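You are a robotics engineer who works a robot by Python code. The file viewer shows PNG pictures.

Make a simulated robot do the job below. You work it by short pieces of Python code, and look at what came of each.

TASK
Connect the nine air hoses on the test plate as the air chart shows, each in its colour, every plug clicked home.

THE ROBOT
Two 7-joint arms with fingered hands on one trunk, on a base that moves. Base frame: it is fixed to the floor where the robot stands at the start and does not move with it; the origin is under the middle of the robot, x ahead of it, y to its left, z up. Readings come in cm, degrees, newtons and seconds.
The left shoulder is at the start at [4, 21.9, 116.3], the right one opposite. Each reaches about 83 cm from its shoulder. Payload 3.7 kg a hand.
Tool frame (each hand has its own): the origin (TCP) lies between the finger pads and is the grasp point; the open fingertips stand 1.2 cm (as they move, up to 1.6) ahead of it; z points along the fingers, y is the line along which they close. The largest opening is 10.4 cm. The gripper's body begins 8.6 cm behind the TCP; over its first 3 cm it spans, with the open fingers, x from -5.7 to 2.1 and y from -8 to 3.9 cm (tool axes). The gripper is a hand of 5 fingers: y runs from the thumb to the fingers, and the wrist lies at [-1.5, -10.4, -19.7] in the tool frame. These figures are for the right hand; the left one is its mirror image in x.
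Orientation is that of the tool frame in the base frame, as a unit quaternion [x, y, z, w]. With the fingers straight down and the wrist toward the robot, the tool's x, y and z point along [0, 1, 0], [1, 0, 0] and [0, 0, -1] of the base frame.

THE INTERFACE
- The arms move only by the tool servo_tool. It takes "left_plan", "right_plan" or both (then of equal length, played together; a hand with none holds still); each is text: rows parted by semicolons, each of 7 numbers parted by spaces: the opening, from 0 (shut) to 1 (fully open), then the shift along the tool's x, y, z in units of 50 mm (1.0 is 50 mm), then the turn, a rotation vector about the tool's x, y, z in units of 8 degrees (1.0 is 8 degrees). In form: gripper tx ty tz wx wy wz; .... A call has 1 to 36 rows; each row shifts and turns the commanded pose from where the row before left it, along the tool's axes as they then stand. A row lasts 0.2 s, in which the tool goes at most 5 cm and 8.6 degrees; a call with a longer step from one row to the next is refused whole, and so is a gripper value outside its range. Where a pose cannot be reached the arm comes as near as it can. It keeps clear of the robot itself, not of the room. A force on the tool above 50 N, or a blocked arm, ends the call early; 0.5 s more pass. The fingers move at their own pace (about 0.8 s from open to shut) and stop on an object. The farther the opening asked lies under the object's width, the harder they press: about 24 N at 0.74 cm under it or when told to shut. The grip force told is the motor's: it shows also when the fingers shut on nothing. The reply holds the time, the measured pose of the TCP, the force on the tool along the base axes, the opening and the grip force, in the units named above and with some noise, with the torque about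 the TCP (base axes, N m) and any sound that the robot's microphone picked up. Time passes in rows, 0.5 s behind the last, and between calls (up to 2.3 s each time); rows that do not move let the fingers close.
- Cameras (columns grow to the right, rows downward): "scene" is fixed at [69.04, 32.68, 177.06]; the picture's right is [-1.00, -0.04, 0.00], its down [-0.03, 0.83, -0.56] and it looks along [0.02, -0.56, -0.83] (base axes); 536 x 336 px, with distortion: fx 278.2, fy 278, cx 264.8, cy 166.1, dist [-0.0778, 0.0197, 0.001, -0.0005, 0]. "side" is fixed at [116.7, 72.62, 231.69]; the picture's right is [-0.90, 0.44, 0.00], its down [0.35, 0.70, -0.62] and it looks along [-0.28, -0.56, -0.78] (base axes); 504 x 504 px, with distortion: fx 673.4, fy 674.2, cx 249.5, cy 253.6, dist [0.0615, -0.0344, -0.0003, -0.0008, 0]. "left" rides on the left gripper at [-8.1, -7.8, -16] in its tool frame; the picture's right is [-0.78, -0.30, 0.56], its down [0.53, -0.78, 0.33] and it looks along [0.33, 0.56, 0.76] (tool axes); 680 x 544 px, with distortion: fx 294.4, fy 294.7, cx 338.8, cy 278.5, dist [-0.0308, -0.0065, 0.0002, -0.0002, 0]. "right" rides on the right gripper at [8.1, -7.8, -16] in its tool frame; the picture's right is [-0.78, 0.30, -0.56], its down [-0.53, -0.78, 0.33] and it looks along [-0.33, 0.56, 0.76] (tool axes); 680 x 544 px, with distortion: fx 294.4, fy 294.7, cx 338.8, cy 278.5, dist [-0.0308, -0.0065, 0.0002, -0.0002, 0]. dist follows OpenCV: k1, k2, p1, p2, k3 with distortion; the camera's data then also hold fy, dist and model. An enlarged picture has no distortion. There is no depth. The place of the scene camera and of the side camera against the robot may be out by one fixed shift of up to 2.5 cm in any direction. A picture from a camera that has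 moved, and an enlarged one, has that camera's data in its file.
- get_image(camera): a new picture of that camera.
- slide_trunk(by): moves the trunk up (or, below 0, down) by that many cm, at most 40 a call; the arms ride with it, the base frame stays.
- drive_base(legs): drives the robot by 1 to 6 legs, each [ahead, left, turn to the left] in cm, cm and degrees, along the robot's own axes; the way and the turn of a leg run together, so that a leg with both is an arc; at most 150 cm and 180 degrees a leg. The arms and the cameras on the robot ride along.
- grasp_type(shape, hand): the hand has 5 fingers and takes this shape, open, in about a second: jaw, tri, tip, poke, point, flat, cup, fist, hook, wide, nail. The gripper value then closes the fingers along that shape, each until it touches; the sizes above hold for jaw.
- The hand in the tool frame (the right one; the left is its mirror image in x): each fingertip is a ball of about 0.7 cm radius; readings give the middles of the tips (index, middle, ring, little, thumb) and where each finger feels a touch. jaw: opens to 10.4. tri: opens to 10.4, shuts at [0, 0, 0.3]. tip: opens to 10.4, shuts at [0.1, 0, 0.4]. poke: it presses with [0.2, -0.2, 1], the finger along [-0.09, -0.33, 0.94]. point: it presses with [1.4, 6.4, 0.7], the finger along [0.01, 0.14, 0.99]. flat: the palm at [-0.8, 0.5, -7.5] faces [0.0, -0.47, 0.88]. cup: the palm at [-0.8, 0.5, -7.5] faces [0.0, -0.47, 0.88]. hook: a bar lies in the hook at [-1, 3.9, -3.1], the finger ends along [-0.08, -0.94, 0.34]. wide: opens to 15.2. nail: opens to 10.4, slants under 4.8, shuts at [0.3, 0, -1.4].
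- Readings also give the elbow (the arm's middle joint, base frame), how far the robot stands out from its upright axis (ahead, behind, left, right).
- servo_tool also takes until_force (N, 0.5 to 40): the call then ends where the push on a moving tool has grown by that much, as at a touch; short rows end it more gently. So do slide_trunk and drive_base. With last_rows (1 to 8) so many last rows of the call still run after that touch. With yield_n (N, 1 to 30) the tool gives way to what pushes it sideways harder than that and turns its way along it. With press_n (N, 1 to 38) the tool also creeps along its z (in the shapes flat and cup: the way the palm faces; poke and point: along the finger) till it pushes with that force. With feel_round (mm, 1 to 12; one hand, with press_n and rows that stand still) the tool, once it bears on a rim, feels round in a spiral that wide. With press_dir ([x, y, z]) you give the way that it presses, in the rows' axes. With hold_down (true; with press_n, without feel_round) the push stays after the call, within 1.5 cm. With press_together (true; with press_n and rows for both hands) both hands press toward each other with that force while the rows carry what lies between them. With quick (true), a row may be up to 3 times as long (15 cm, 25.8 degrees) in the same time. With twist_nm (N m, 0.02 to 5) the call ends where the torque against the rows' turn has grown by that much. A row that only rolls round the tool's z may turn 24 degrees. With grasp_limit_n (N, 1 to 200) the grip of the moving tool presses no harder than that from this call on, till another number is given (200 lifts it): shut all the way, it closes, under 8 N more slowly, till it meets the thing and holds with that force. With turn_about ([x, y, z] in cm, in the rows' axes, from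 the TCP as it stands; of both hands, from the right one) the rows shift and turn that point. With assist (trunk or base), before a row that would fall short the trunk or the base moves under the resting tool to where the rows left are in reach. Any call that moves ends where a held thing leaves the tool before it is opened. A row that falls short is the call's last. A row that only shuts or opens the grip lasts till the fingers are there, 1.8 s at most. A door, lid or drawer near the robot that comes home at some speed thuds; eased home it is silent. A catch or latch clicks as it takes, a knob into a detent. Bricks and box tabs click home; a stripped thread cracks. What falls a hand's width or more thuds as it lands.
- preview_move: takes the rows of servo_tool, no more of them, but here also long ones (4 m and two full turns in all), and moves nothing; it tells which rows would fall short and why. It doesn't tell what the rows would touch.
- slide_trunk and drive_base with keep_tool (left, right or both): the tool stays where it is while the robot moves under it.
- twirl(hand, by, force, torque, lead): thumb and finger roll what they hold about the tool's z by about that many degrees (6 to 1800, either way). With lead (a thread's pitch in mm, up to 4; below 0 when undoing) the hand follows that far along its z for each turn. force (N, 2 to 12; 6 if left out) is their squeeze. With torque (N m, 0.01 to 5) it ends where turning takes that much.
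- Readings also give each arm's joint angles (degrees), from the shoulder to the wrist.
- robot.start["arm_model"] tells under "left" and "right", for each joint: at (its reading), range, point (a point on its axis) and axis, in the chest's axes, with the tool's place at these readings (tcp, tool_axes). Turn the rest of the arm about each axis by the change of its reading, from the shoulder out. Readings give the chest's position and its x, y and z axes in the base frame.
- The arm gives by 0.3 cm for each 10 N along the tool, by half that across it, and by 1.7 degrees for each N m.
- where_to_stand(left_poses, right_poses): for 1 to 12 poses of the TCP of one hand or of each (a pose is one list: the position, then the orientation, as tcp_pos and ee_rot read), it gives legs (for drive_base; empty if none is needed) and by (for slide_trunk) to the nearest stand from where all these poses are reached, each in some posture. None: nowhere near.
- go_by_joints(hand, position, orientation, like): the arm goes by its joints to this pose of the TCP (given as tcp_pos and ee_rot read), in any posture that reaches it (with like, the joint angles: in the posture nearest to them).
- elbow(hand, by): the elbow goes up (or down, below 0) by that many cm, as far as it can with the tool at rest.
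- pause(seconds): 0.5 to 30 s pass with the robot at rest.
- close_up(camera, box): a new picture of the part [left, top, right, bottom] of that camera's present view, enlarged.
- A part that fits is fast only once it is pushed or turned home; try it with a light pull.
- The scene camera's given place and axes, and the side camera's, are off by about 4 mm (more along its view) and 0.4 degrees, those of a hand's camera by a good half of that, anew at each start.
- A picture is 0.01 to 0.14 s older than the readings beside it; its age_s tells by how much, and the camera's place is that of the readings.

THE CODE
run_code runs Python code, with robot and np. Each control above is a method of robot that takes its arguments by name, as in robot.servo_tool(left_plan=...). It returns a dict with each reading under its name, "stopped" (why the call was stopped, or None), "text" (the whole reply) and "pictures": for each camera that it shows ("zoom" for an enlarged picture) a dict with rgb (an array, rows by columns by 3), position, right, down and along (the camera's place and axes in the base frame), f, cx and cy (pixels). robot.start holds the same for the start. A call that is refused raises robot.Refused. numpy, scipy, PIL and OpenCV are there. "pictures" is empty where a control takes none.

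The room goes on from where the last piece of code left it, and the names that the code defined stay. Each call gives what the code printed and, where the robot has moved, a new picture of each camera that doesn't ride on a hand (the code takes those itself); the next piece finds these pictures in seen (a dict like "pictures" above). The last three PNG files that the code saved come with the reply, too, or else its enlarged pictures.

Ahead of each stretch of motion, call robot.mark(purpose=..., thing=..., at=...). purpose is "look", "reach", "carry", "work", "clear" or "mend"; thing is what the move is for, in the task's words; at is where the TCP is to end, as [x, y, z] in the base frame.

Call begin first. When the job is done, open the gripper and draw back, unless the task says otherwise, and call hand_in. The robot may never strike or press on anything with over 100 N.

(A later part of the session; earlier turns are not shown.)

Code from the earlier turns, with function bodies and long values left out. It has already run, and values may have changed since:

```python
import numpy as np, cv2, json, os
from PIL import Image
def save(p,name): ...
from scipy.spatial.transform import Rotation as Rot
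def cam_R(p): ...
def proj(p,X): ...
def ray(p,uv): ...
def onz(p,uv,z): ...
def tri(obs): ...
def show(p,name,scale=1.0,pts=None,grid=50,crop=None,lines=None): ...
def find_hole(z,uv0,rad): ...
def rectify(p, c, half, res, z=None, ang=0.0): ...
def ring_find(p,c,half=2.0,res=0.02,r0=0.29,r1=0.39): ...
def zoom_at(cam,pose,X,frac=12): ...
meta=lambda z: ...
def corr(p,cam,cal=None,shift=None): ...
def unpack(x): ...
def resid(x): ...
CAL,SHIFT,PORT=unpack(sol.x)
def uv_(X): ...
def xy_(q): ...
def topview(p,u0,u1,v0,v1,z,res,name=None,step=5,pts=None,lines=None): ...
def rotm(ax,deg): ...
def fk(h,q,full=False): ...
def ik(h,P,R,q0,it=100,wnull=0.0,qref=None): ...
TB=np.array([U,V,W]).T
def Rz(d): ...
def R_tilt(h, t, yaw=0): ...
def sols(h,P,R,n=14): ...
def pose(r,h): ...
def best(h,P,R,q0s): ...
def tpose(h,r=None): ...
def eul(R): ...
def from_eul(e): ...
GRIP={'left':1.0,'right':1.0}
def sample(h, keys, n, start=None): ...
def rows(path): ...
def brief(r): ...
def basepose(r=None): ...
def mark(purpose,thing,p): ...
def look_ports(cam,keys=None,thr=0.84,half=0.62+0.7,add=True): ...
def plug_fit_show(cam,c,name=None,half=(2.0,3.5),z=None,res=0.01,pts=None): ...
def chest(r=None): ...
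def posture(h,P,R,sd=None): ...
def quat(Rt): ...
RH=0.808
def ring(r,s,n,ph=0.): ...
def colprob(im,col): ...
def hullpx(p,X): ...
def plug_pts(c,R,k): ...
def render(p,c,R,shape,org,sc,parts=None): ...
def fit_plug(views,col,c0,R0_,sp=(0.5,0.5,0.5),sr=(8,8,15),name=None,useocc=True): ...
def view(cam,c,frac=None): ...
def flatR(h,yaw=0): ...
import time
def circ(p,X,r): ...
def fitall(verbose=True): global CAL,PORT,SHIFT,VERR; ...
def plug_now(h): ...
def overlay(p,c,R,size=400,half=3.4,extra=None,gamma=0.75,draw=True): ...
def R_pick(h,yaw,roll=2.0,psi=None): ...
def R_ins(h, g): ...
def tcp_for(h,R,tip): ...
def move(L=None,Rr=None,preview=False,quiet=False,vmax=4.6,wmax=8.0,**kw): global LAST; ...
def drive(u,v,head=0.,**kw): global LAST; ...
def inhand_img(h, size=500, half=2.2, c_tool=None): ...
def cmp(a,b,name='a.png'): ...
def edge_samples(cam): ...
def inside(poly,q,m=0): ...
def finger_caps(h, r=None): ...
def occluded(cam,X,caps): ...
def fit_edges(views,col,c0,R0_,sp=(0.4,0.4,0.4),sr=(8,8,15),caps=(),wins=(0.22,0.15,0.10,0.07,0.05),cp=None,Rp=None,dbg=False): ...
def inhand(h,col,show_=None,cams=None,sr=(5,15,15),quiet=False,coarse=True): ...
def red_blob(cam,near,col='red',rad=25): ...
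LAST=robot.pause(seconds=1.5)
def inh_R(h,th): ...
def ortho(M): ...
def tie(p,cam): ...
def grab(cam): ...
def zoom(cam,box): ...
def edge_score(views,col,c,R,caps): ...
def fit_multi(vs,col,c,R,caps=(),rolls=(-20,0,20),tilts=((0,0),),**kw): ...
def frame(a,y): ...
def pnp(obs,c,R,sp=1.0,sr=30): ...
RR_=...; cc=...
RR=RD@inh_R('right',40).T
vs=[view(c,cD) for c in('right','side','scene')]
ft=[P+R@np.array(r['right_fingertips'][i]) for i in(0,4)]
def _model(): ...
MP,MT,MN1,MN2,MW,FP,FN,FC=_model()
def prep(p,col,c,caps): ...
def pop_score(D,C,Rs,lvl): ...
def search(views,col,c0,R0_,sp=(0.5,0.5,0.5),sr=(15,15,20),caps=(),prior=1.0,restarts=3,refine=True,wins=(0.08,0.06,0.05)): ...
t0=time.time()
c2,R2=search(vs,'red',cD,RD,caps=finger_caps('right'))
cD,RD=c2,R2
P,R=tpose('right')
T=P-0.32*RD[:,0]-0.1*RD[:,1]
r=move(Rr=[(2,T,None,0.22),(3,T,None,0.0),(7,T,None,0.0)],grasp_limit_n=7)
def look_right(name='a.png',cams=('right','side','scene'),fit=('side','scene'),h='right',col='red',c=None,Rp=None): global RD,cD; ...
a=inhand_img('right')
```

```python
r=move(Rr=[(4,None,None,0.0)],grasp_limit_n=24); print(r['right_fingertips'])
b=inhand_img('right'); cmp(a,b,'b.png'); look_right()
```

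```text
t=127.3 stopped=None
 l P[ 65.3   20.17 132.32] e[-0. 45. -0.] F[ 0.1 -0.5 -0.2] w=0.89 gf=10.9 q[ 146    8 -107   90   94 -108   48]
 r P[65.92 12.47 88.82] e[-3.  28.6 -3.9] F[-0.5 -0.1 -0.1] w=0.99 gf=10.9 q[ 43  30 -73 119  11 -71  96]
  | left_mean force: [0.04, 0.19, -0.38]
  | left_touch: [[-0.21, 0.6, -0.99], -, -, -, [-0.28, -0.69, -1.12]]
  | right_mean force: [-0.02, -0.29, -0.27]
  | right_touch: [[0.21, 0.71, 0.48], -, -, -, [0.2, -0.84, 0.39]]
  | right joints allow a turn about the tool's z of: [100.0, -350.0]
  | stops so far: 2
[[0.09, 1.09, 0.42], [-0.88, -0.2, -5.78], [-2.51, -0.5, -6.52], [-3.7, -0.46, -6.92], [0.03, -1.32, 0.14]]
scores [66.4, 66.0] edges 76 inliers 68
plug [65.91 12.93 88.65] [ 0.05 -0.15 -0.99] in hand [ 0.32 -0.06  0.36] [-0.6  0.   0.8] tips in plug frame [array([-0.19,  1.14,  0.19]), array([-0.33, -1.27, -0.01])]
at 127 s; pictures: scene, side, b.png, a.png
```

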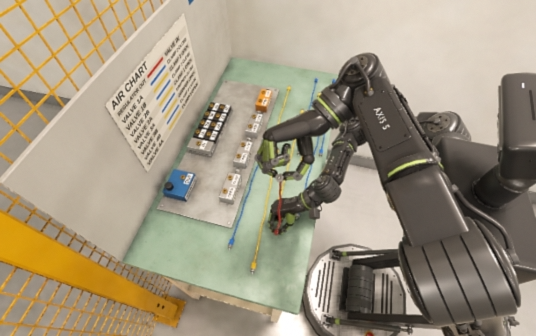

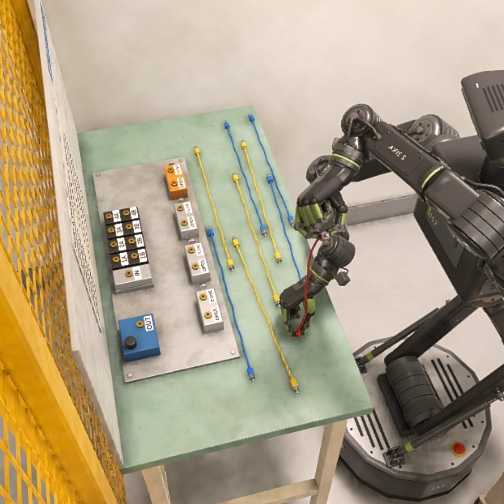

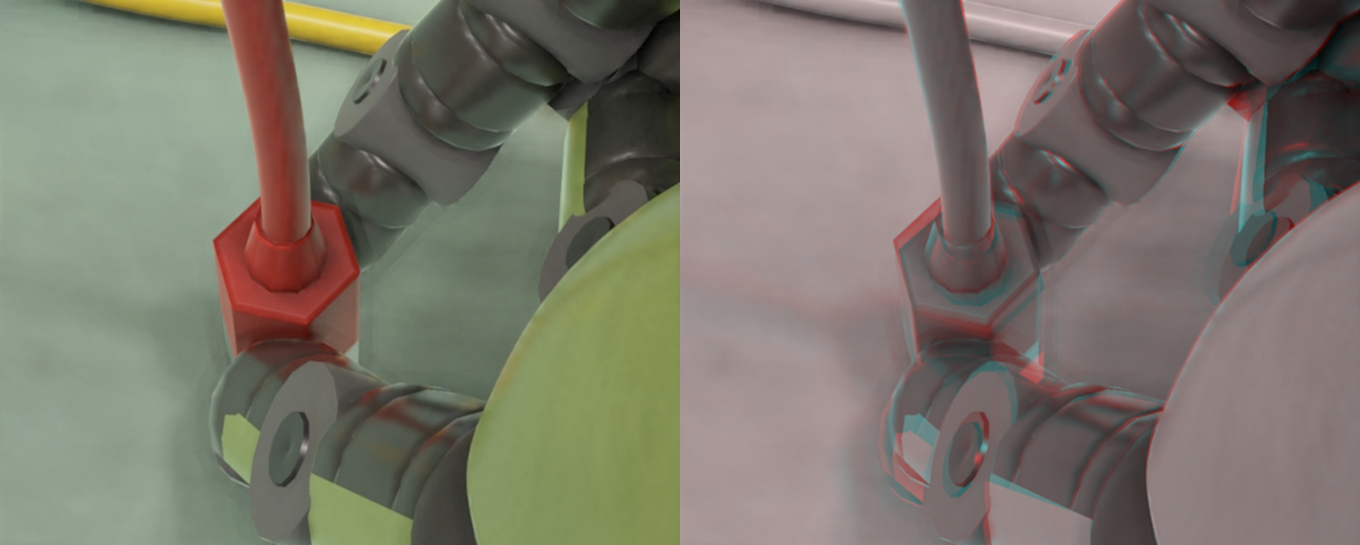

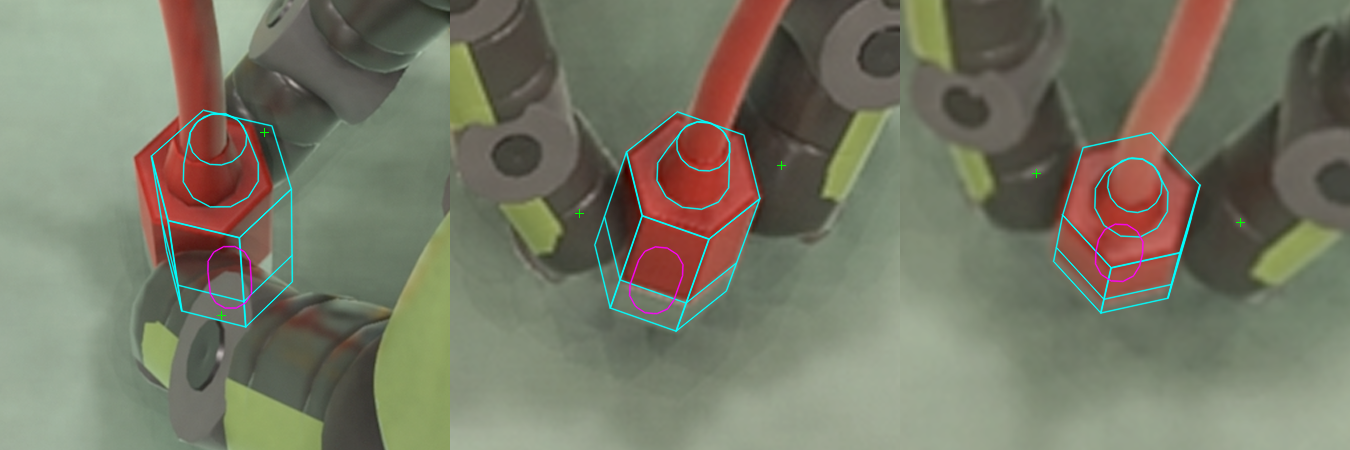

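```python
a=b; P,R=tpose('right')
mark('mend','red hose, right plug',P)
r=move(Rr=[(6,P+0.5*RD[:,2],None,0.0),(9,P+0.5*RD[:,2],None,0.0)],until_force=9); print(r['right_fingertips'])
b=inhand_img('right'); cmp(a,b,'b.png'); look_right()
```

```text
t=129.3 stopped=None
 l P[ 65.28  20.15 132.32] e[-0. 45. -0.] F[-0.2 -0.1 -0.9] w=0.89 gf=11.4 q[ 146    8 -107   90   94 -108   48]
 r P[65.94 12.28 88.62] e[-3.1 28.9 -3.7] F[0.8 0.5 4.6] w=0.78 gf=23.4 q[ 43  30 -73 118  11 -70  96]
  | left_mean force: [-0.31, -0.06, -0.46]
  | left_touch: [[-0.22, 0.59, -0.89], -, -, -, [-0.33, -0.71, -1.02]]
  | right_mean force: [0.26, -0.24, 5.07]
  | right_touch: [[0.23, 0.63, 0.53], -, -, -, [0.3, -0.69, 0.39]]
  | right joints allow a turn about the tool's z of: [100.0, -350.0]
  | stops so far: 2
[[0.03, 0.94, 0.43], [-0.88, -0.2, -5.78], [-2.49, -0.39, -6.5], [-3.7, -0.46, -6.92], [-0.02, -1.11, 0.22]]
scores [69.6, 69.6] edges 90 inliers 76
plug [65.98 13.22 88.93] [ 0.08 -0.19 -0.98] in hand [ 0.98 -0.03  0.19] [-0.63  0.04  0.77] tips in plug frame [array([-0.65,  0.89,  0.82]), array([-0.67, -1.16,  0.62])]
at 129 s; pictures: scene, side, b.png, a.png
```

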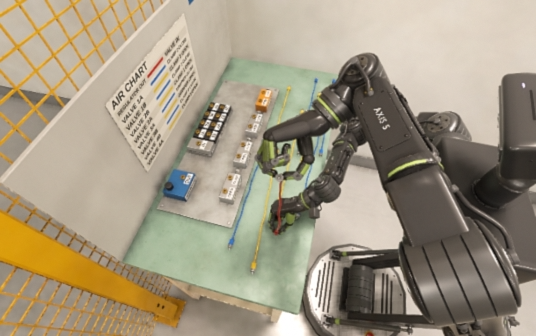

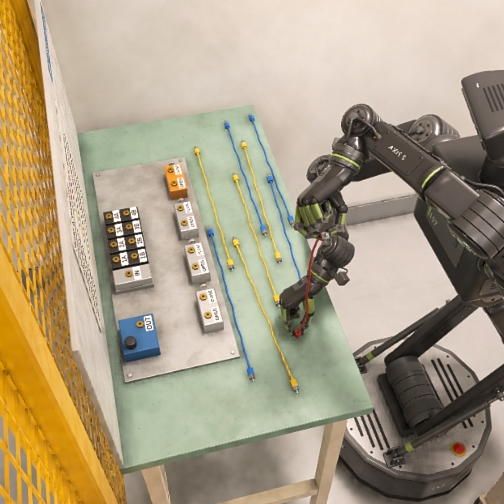

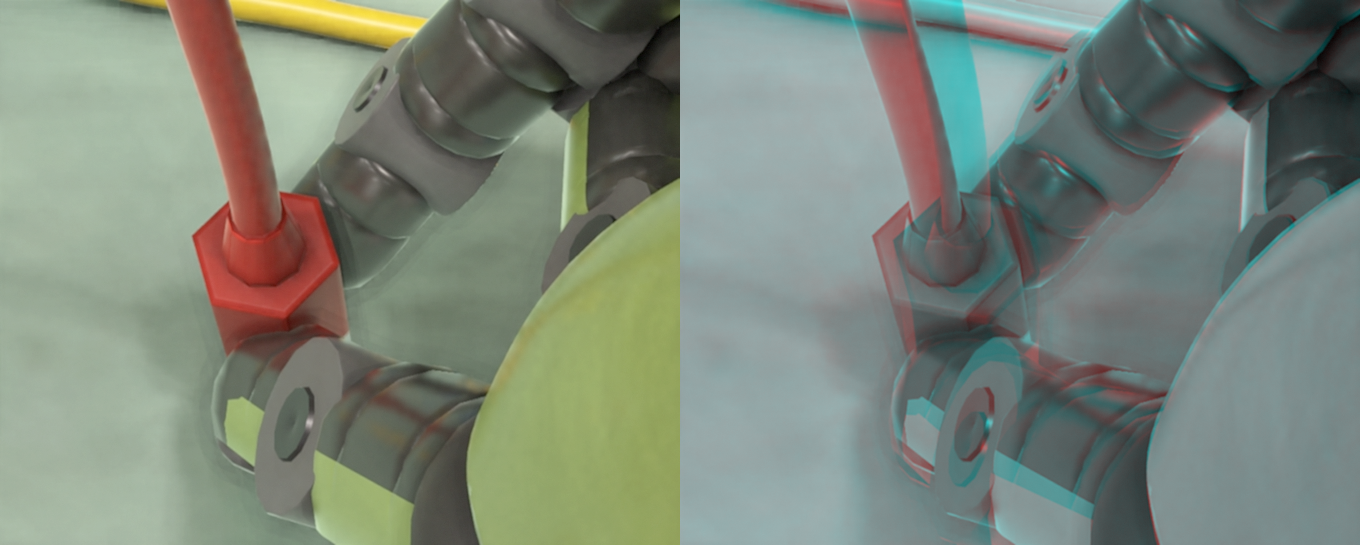

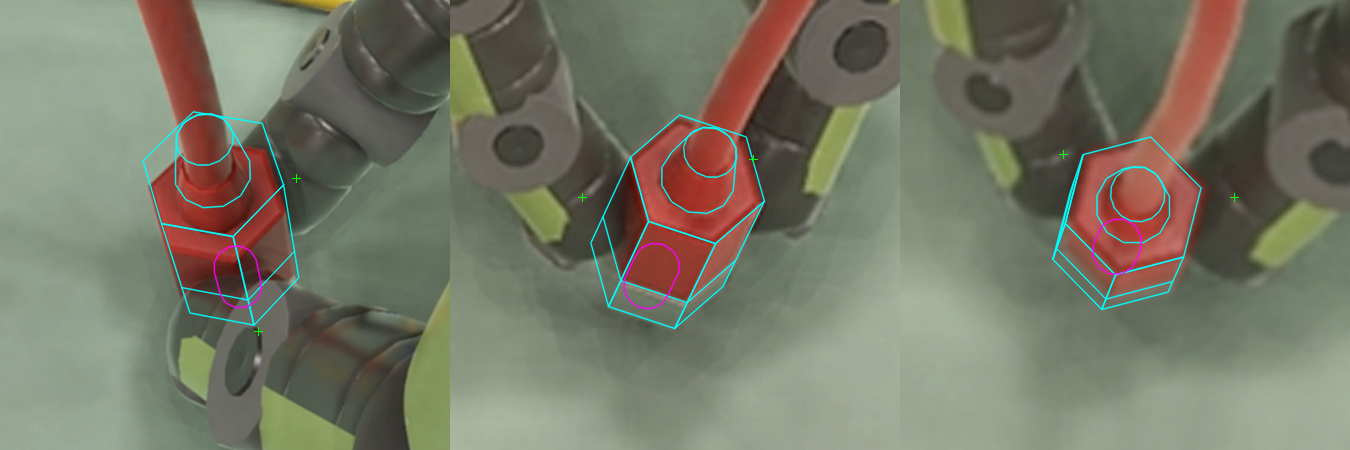

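```python
P,R=tpose('right')
mark('mend','red hose, right plug',[65.5,7.5,92])
r=move(Rr=[(1,P+[0,0.1,0.2],None,0.12),(3,P+[0,0.1,0.25],None,0.26),(9,[65.5,7.5,92],R_tilt('right',-18,0),0.4)])
LAST=robot.grasp_type(shape='tri',hand='right'); GRIP['right']=1.0; print(LAST['right_fingertips'])
r=move(Rr=[(4,None,None,0.26),(5,None,None,0.26)]); print(r['right_fingertips'])
g=np.array([65.9,13.0,88.65]); vs=[view(c,g) for c in('right','side','scene')]
cD,RD=search(vs,'red',g,frame([0.05,-0.1,-1],[1,-0.1,0]),sp=(0.6,0.6,0.15),caps=finger_caps('right')); print(cD,RD,cD+2.66*RD[:,2])
Image.fromarray(np.hstack([overlay(v,cD,RD,450,2.6) for v in vs])).save('a.png')
P,R=pose(LAST,'right'); ims=[]
for cam in('right','side','scene'):
    v=view(cam,TB.T@(P+R@np.array([0,0,-2])),frac=5 if cam=='right' else 12); ims.append(cv2.resize((255*(np.asarray(v['rgb'])/255)**0.7).astype(np.uint8),None,fx=450/v['rgb'].shape[0],fy=450/v['rgb'].shape[0]))
Image.fromarray(np.hstack(ims)).save('b.png')
```

```text
t=132.2 stopped=None
 l P[ 65.32  20.16 132.32] e[-0. 45. -0.] F[-0.5  0.3 -0.7] w=0.89 gf=10.3 q[ 146    8 -107   90   94 -108   48]
 r P[65.19  7.64 91.6 ] e[ 0.3 17.6  0.2] F[-0.7  0.1 -0.2] w=4.00 gf=0.0 q[ 52  35 -72 124  27 -80  86]
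  | left_touch: [[-0.02, 0.6, -0.93], -, -, -, [-0.33, -0.69, -1.2]]
  | right joints allow a turn about the tool's z of: [90.0, -60.0]
  | stops so far: 2
[[0.84, 5.81, 0.26], [-0.94, 5.38, 0.5], [-2.47, -0.65, -5.67], [-3.75, -0.76, -6.19], [0.0, -5.9, 0.2]]
t=136.3 stopped=None
 l P[ 65.3   20.15 132.32] e[-0. 45. -0.] F[-0.1  0.1 -0.5] w=0.89 gf=11.2 q[ 146    8 -107   90   94 -108   48]
 r P[65.22  7.64 91.59] e[ 0.3 17.7  0. ] F[-1.   0.8 -0.2] w=2.53 gf=0.1 q[ 52  35 -72 124  27 -80  86]
  | left_mean force: [0.01, -0.12, -0.32]
  | left_touch: [[0.05, 0.64, -0.88], -, -, -, [-0.33, -0.7, -1.23]]
  | right_mean force: [-0.14, 0.04, 0.09]
  | right joints allow a turn about the tool's z of: [90.0, -60.0]
  | stops so far: 2
[[0.86, 1.98, 0.35], [-0.91, 2.1, 0.39], [-2.47, -0.7, -5.48], [-3.65, -0.82, -6.22], [-0.04, -2.1, 0.3]]
scores [90.9, 90.7, 90.6] edges 166 inliers 139
[65.75 12.96 88.75] [[ 0.08  0.99  0.13]
 [ 0.99 -0.06 -0.13]
 [-0.12  0.14 -0.98]] [66.1  12.6  86.14]
at 136 s; pictures: scene, side, a.png, b.png
```

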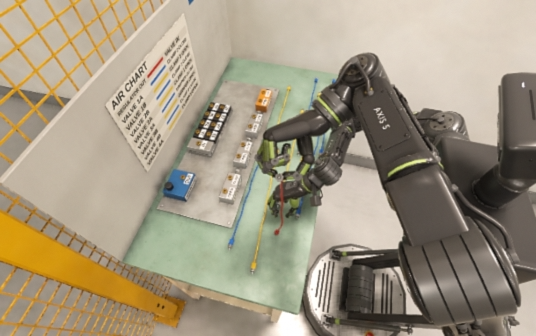

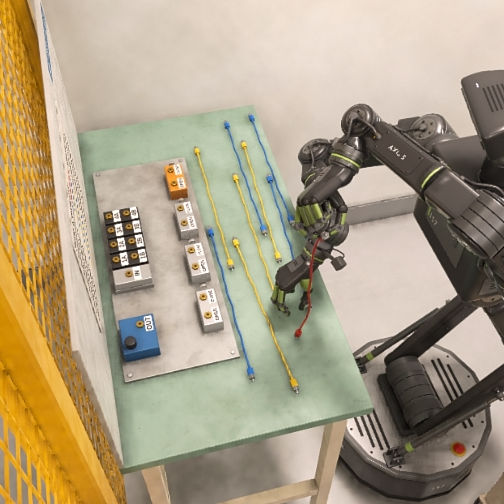

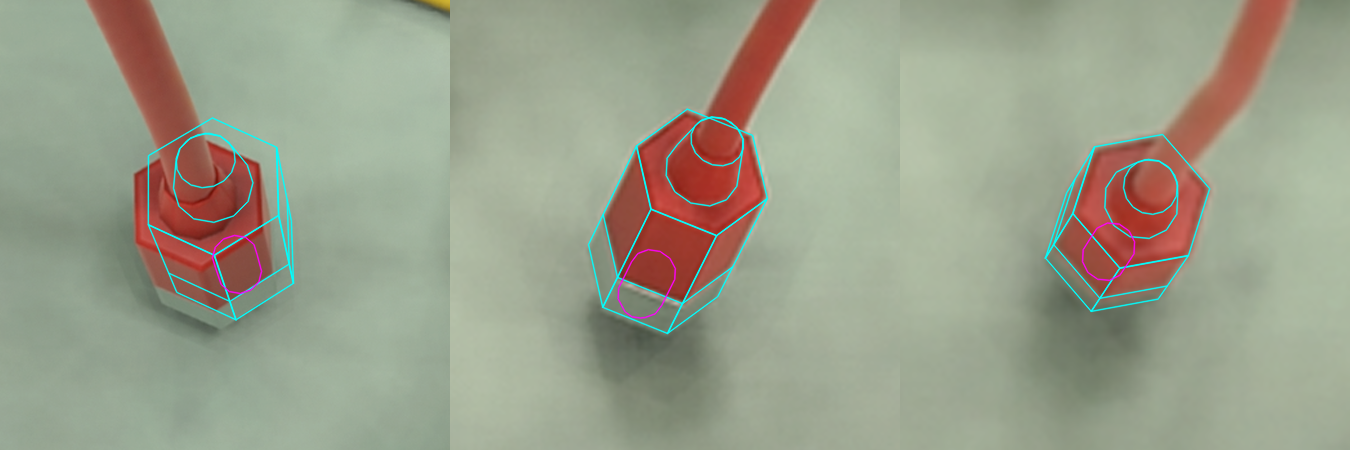

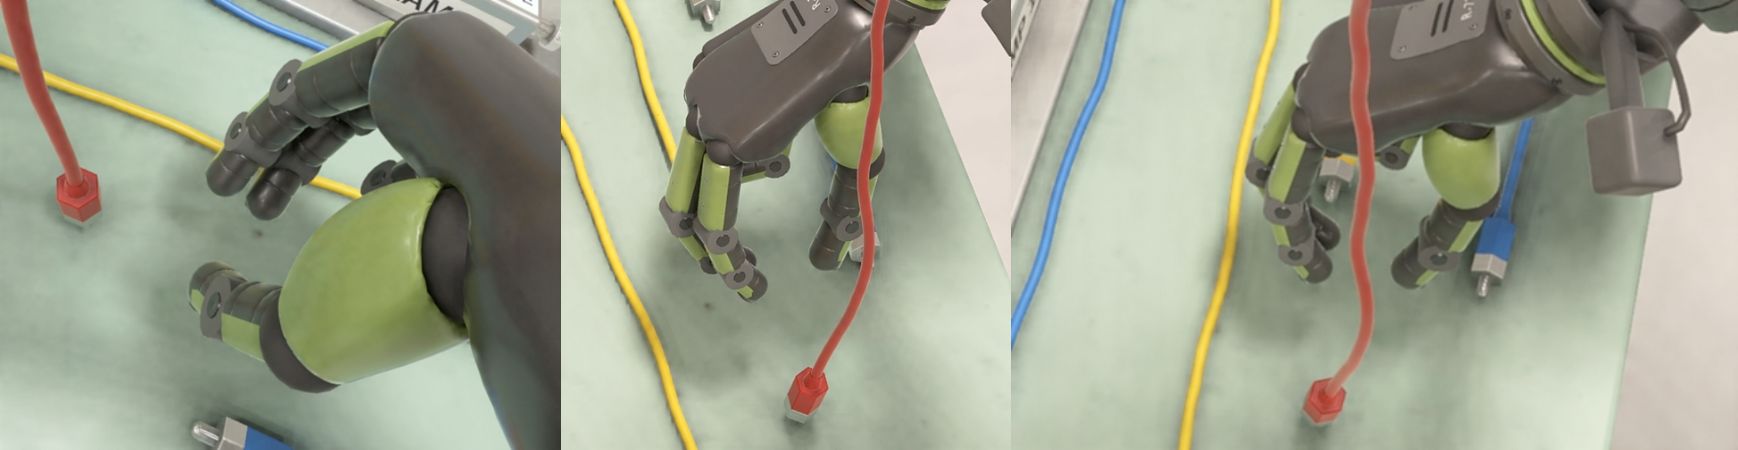

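```python
CAL['right']=CAL['right']+np.array([0.16,-0.12,0,0,0,0])
TRI=np.array([0.0,0.08,0.36]); TH=15
def tri_pose(c,Rp,s=-0.2,th=None):
    R=Rp@inh_R('right',TH if th is None else th).T; return c+s*Rp[:,2]-R@TRI,R
T,RR=tri_pose(cD,RD); print(T,eul(RR))
mark('mend','red hose, right plug',T)
kR=[(5,T+[-0.1,-2.2,1.0],RR,0.26),(9,T,RR,0.26)]
if move(Rr=kR,preview=True):
    r=move(Rr=kR); print(r['right_fingertips'])
def finger_caps(h,r=None):
    r=LAST if r is None else r; P,R=tpose(h,r); ft=np.array(r[h+'_fingertips']); nail=r[h+'_shape']=='nail'
    di=np.array([0,0.85,-0.5]) if nail else np.array([0,0.55,-0.83]); dt=np.array([0,-0.88,-0.47]) if nail else np.array([0,-0.42,-0.9])
    out=[(P+R@ft[0],P+R@(ft[0]+2.2*di),0.72),(P+R@ft[4],P+R@(ft[4]+2.6*dt),0.85)]
    if r[h+'_shape']=='tri': out.append((P+R@ft[1],P+R@(ft[1]+2.2*di),0.72))
    return out
def look_right(name='a.png',cams=('right','side','scene'),fit=('right','side','scene'),col='red',sp=(0.3,0.3,0.3),sr=(8,8,10)):
    global cD,RD
    h='right'; vs={k:view(k,cD) for k in cams}; P,R=tpose(h)
    cD,RD=search([vs[k] for k in fit],col,cD,RD,sp=sp,sr=sr,caps=finger_caps(h),restarts=2)
    ft=[P+R@np.array(LAST[h+'_fingertips'][i]) for i in(0,1,4)]
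    print('plug',cD,RD[:,2],'in hand',R.T@(cD-P),R.T@RD[:,2],'tips in plug frame',[RD.T@(f-cD) for f in ft])
    im=np.hstack([overlay(v,cD,RD,450,2.8,extra=ft) for v in vs.values()])
    if name: Image.fromarray(im).save(name)
    return im
look_right();
```

```text
[65.59 12.94 89.29] [-2.52  7.7  -8.06]
9 rows: every row is in reach
t=139.0 stopped=None
 l P[ 65.3   20.22 132.32] e[-0. 45. -0.] F[-0.8 -0.5 -0.6] w=0.88 gf=10.6 q[ 146    8 -107   90   94 -108   48]
 r P[65.82 12.88 89.48] e[-2.7  7.5 -8.1] F[-1.1 -0.2  0.2] w=2.60 gf=0.0 q[ 53  18 -81 115  11 -94  91]
  | left_touch: [[-0.04, 0.62, -0.91], -, -, -, [-0.34, -0.73, -1.23]]
  | right joints allow a turn about the tool's z of: [30.0, -80.0]
  | stops so far: 2
[[0.9, 2.04, 0.44], [-0.91, 2.1, 0.39], [-2.47, -0.7, -5.48], [-3.65, -0.82, -6.22], [0.01, -2.08, 0.35]]
scores [123.5, 123.4] edges 237 inliers 194
plug [65.75 12.9  88.68] [ 0.13 -0.12 -0.98] in hand [-0.1  -0.18  0.78] [-0.24 -0.    0.97] tips in plug frame [array([ 0.82,  2.25, -0.57]), array([-0.95,  2.26, -0.19]), array([ 0.05, -1.9 , -0.44])]
at 139 s; pictures: scene, side, a.png
```

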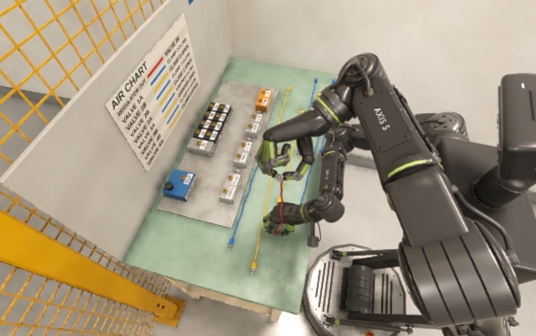

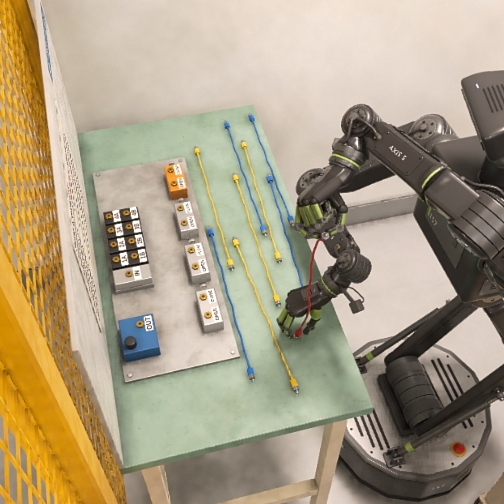

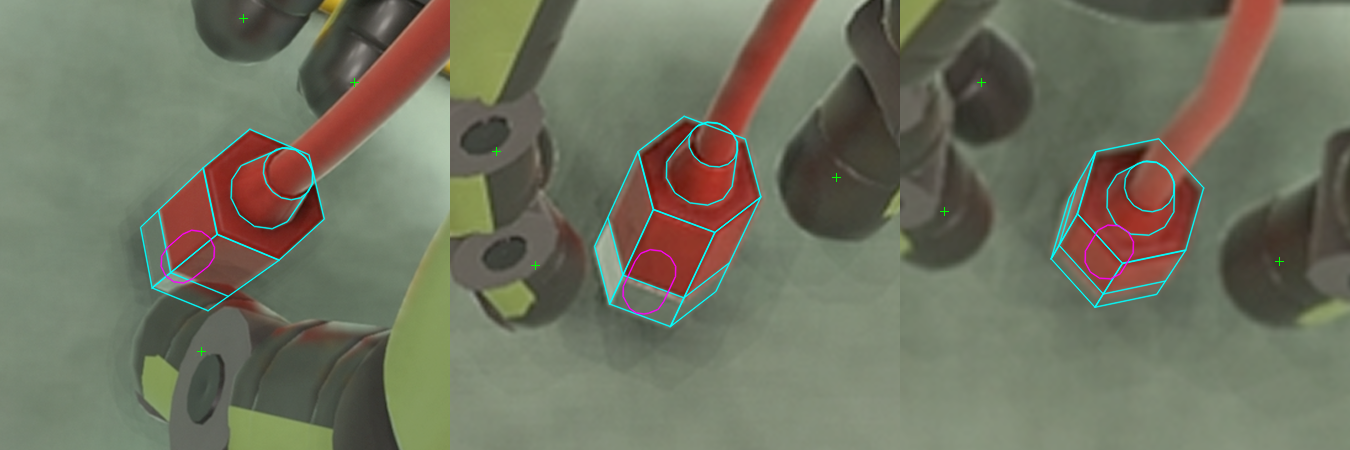

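```python
T,RR=tri_pose(cD,RD,s=-0.1)
mark('mend','red hose, right plug',T)
r=move(Rr=[(2,T,None,0.2),(3,T,None,0.0),(6,T,None,0.0)],grasp_limit_n=7); print(r['right_fingertips'])
a1=look_right(None); a=inhand_img('right')
r=move(Rr=[(3,None,None,0.0)],grasp_limit_n=24); print(r['right_fingertips'])
a2=look_right(None); b=inhand_img('right'); cmp(a,b,'b.png')
Image.fromarray(np.vstack([a1,a2])).save('a.png')
```

```text
t=141.3 stopped=None
 l P[ 65.31  20.21 132.32] e[-0. 45. -0.] F[-0.7 -0.2 -0.3] w=0.88 gf=11.4 q[ 146    8 -107   90   94 -108   48]
 r P[65.67 12.74 89.25] e[-2.7  7.5 -8.1] F[ 0.6 -0.1  0.2] w=0.88 gf=7.0 q[ 53  19 -82 115  10 -94  91]
  | left_mean force: [0.11, -0.09, -0.22]
  | left_touch: [[0.08, 0.58, -0.86], -, -, -, [-0.33, -0.63, -1.2]]
  | right_mean force: [-0.01, 0.0, 0.44]
  | right_touch: [[0.66, 0.54, 0.24], [-0.62, 0.47, 0.39], -, -, [-0.05, -0.69, 0.31]]
  | right joints allow a turn about the tool's z of: [30.0, -80.0]
  | stops so far: 2
[[0.85, 0.83, 0.41], [-0.8, 1.01, 0.32], [-2.47, -0.64, -6.18], [-3.64, -0.81, -6.72], [0.02, -1.27, 0.15]]
scores [48.0, 47.7] edges 89 inliers 68
plug [65.76 12.91 88.89] [ 0.13 -0.14 -0.98] in hand [0.12 0.03 0.38] [-0.26  0.    0.97] tips in plug frame [array([ 0.64,  0.86, -0.16]), array([-0.99,  0.91,  0.18]), array([-0.06, -1.31, -0.2 ])]
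t=142.4 stopped=None
 l P[ 65.3   20.22 132.32] e[-0. 45. -0.] F[-0.8 -0.2 -0.2] w=0.88 gf=10.4 q[ 146    8 -107   90   94 -108   48]
 r P[65.66 12.75 89.26] e[-2.7  7.5 -8.1] F[ 0.2 -0.4 -0.5] w=0.45 gf=21.0 q[ 53  19 -82 115  10 -94  91]
  | left_mean force: [0.01, -0.09, -0.47]
  | left_touch: [[-0.1, 0.65, -0.89], -, -, -, [-0.32, -0.71, -1.15]]
  | right_mean force: [0.06, 0.07, 0.53]
  | right_touch: [[0.64, 0.45, 0.29], [-0.73, 0.46, 0.59], -, -, [-0.33, -0.25, 0.24]]
  | right joints allow a turn about the tool's z of: [30.0, -80.0]
  | stops so far: 2
[[1.02, 0.7, 0.4], [-1.18, 0.7, 0.29], [-2.52, -0.42, -6.44], [-3.69, -0.48, -6.99], [-0.27, -0.81, 0.11]]
scores [8.7, 7.6] edges 24 inliers 21
plug [65.54 12.77 88.91] [ 0.11 -0.28 -0.95] in hand [-0.03 -0.16  0.33] [-0.4  -0.01  0.92] tips in plug frame [array([ 0.99,  0.87, -0.36]), array([-1.07,  0.86,  0.42]), array([-0.31, -0.65, -0.1 ])]
at 143 s; pictures: scene, side, b.png, a.png
```

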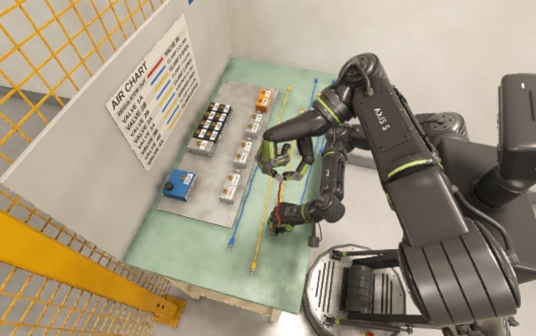

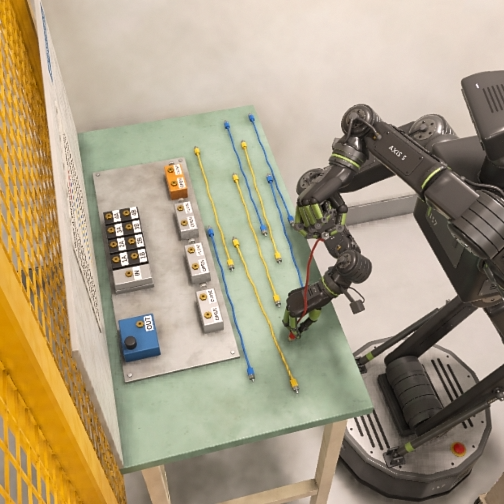

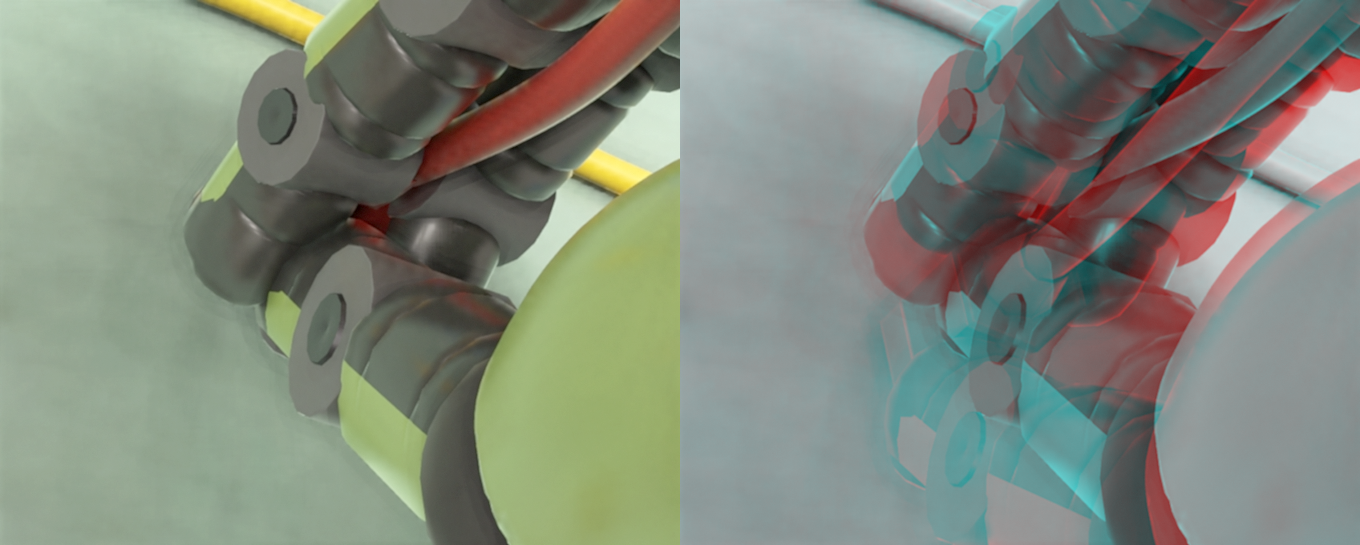

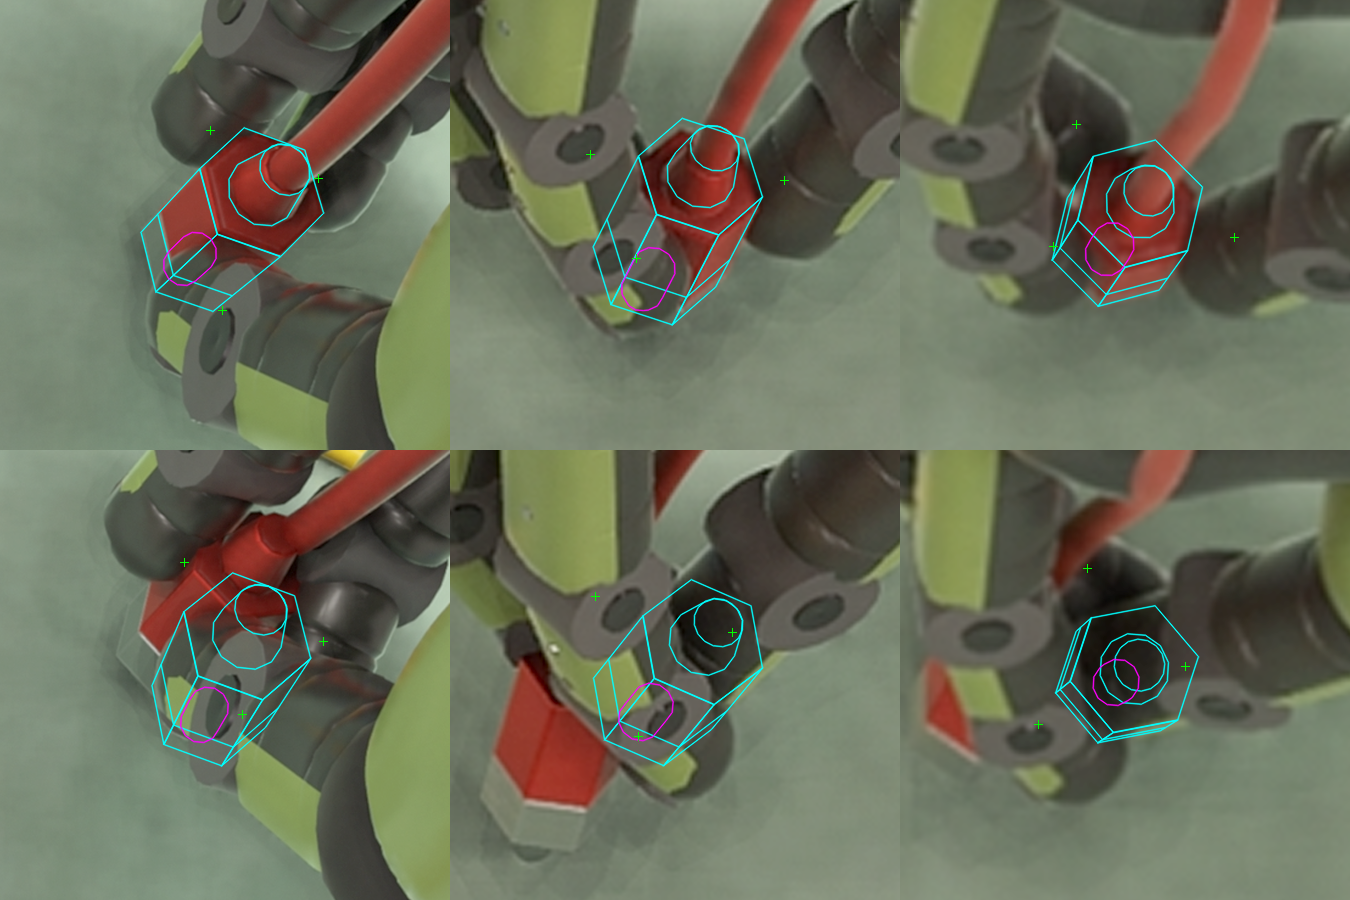

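```python
P,R=tpose('right')
mark('mend','red hose, right plug',P+[1.3,-0.5,4])
r=move(Rr=[(4,P+[0.3,-0.2,2.4],None,0.0),(8,P+[1.3,-0.5,4.0],None,0.28)],grasp_limit_n=8,until_force=6)
LAST=robot.pause(seconds=1.0)
g=np.array([67.0,13.2,88.65]); vs=[view(c,g) for c in('right','side','scene')]
cD,RD=search(vs,'red',g,frame([0.1,-0.1,-1],[1,-0.1,0]),sp=(0.8,0.8,0.15),caps=finger_caps('right')); print(cD,RD,cD+2.66*RD[:,2])
Image.fromarray(np.hstack([overlay(v,cD,RD,450,5) for v in vs])).save('a.png')
```

```text
t=145.6 stopped=None
 l P[ 65.31  20.21 132.32] e[-0. 45. -0.] F[ 0.5 -0.3  0.2] w=0.88 gf=11.1 q[ 146    8 -107   90   94 -108   48]
 r P[66.92 12.34 92.97] e[-2.7  7.5 -8.1] F[-0.1 -0.  -0.8] w=3.15 gf=0.1 q[ 57  19 -78 117  16 -97  88]
  | left_touch: [[0.0, 0.58, -0.86], -, -, -, [-0.34, -0.75, -1.23]]
  | right joints allow a turn about the tool's z of: [80.0, -250.0]
  | stops so far: 2
scores [33.7, 33.3, 31.9] edges 138 inliers 101
[70.5  11.88 89.4 ] [[-0.09  0.84  0.54]
 [ 0.98 -0.02  0.19]
 [ 0.17  0.54 -0.82]] [71.92 12.38 87.21]
at 147 s; pictures: scene, side, a.png
```

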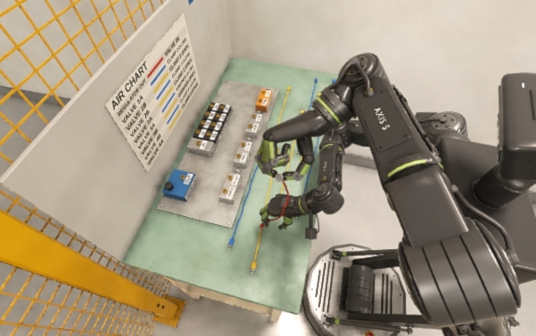

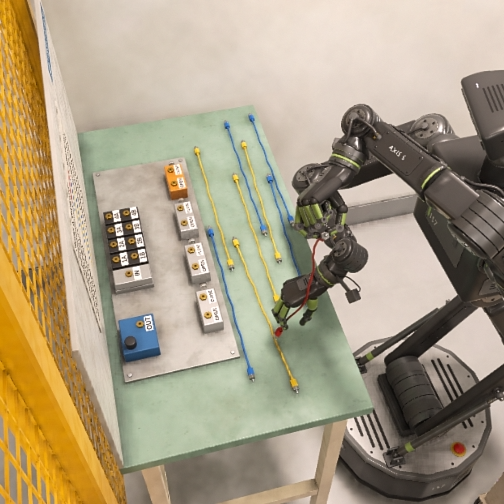

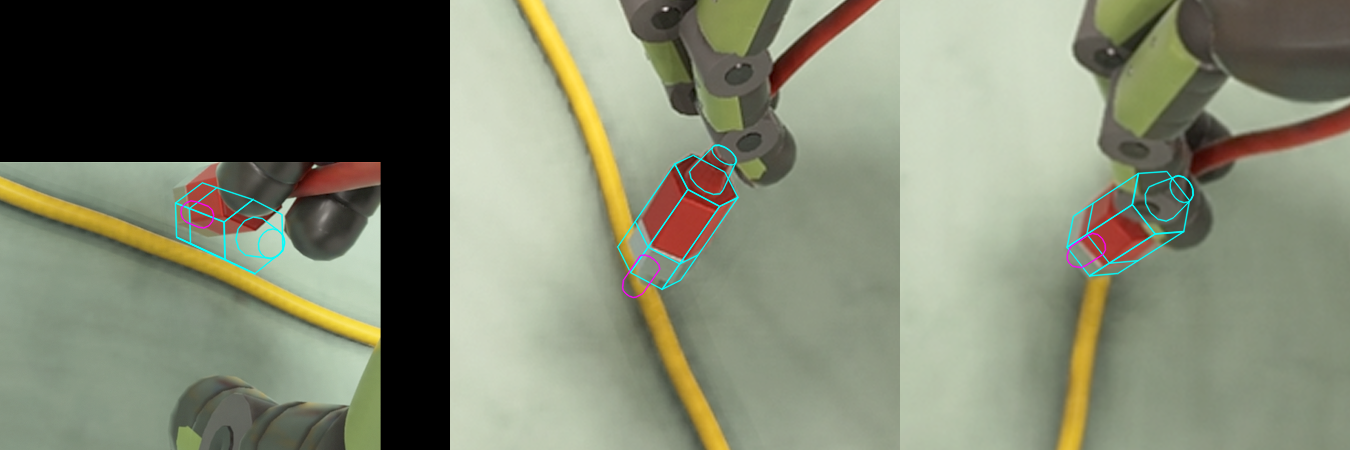

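```python
mark('mend','red hose, right plug',[65.2,7.6,92.5])
LAST=robot.grasp_type(shape='tip',hand='right'); GRIP['right']=1.0
LAST=robot.pause(seconds=0.8); brief(LAST)
ims=[]
for cam in('right','side','scene'):
    v=view(cam,np.array([67,12.5,91.]),frac=4 if cam=='right' else 10); ims.append(cv2.resize((255*(np.asarray(v['rgb'])/255)**0.7).astype(np.uint8),None,fx=420/v['rgb'].shape[0],fy=420/v['rgb'].shape[0]))
Image.fromarray(np.hstack(ims)).save('b.png')
```

```text
t=148.6 stopped=None
 l P[ 65.3   20.21 132.32] e[-0. 45. -0.] F[-0.   0.1 -0.8] w=0.88 gf=10.9 q[ 146    8 -107   90   94 -108   48]
 r P[66.91 12.35 92.97] e[-2.7  7.5 -8.1] F[-0.7  0.1 -0.6] w=9.77 gf=0.0 q[ 57  19 -78 117  16 -97  88]
  | left_mean force: [-0.15, 0.06, -0.13]
  | left_touch: [[-0.02, 0.59, -0.91], -, -, -, [-0.31, -0.76, -1.18]]
  | right_mean force: [-0.22, -0.16, -0.19]
  | stops so far: 2
at 150 s; pictures: scene, side, b.png
```

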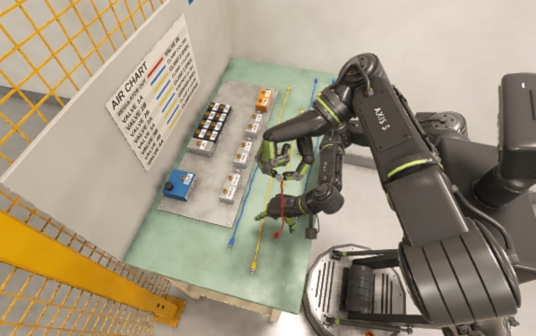

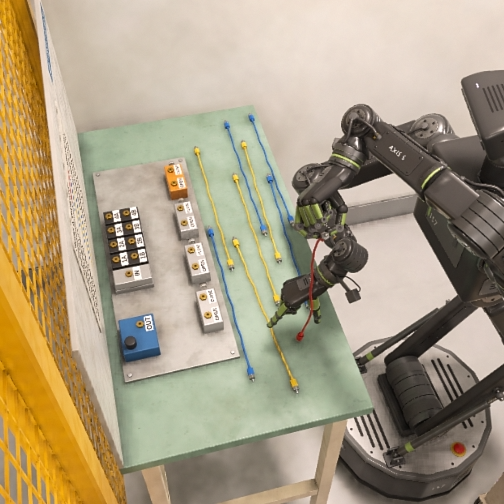

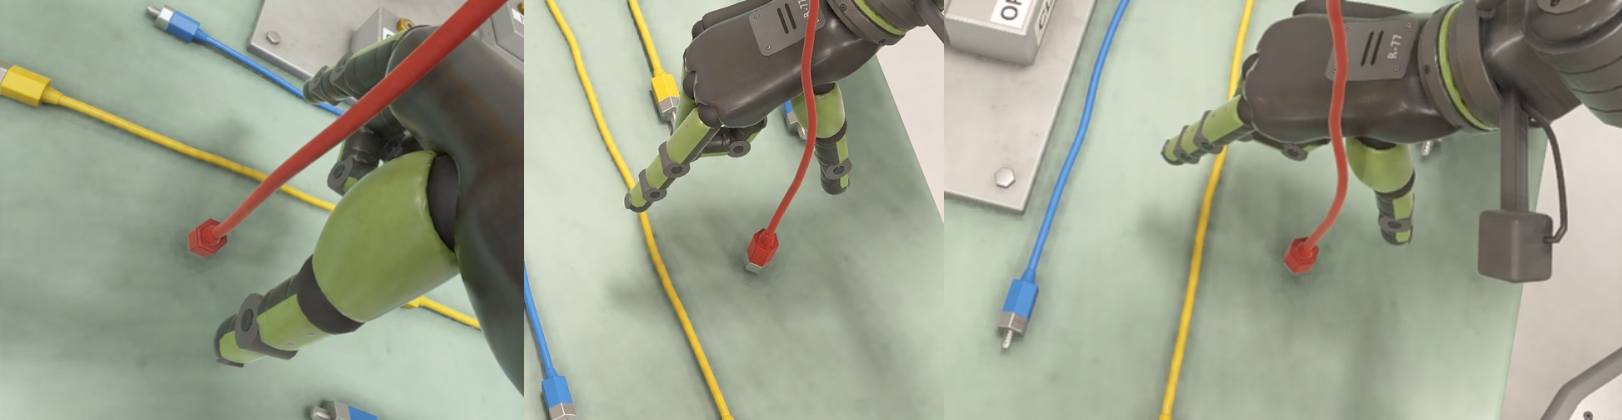

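```python
LAST=robot.grasp_type(shape='tri',hand='right'); GRIP['right']=1.0
g=np.array([65.4,14.0,88.65]); vs=[view(c,g) for c in('right','side','scene')]
cD,RD=search(vs,'red',g,frame([0.1,-0.05,-1],[1,-0.1,0]),sp=(0.6,0.6,0.15),caps=finger_caps('right')); print(cD,RD,cD+2.66*RD[:,2])
Image.fromarray(np.hstack([overlay(v,cD,RD,400,3) for v in vs])).save('b.png')
T,RR=tri_pose(cD,RD,s=-0.1); print(T,eul(RR))
kR=[(5,T+[0,-0.3,2.0],RR,0.3),(9,T,RR,0.25)]
if abs(cD[2]-88.65)<0.25 and move(Rr=kR,preview=True):
    mark('mend','red hose, right plug',T)
    r=move(Rr=kR); look_right()
```

```text
scores [121.0, 121.0, 121.0] edges 255 inliers 206
[65.6  13.96 88.66] [[ 0.12  0.98  0.16]
 [ 0.99 -0.11 -0.06]
 [-0.04  0.17 -0.98]] [66.03 13.79 86.04]
[65.44 13.9  89.09] [-4.18 12.22 -9.95]
9 rows: every row is in reach
t=158.0 stopped=None
 l P[ 65.31  20.22 132.32] e[-0. 45. -0.] F[-0.2 -0.  -1. ] w=0.88 gf=10.6 q[ 146    8 -107   90   94 -108   48]
 r P[65.49 13.76 89.15] e[-4.2 12.5 -9.7] F[ 0.1 -0.7  0.4] w=2.71 gf=0.0 q[ 50  18 -81 116   6 -93  95]
  | left_touch: [[-0.31, 0.7, -0.88], -, -, -, [-0.48, -0.66, -1.08]]
  | right joints allow a turn about the tool's z of: [30.0, -100.0]
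  | stops so far: 2
scores [112.7, 111.8] edges 237 inliers 192
plug [65.67 13.83 88.61] [ 0.16 -0.04 -0.99] in hand [-0.04  0.08  0.56] [-0.24 -0.    0.97] tips in plug frame [array([ 0.6 ,  1.77, -0.48]), array([-1.  ,  1.64, -0.02]), array([ 0.06, -1.9 , -0.4 ])]
at 158 s; pictures: scene, side, b.png, a.png
```

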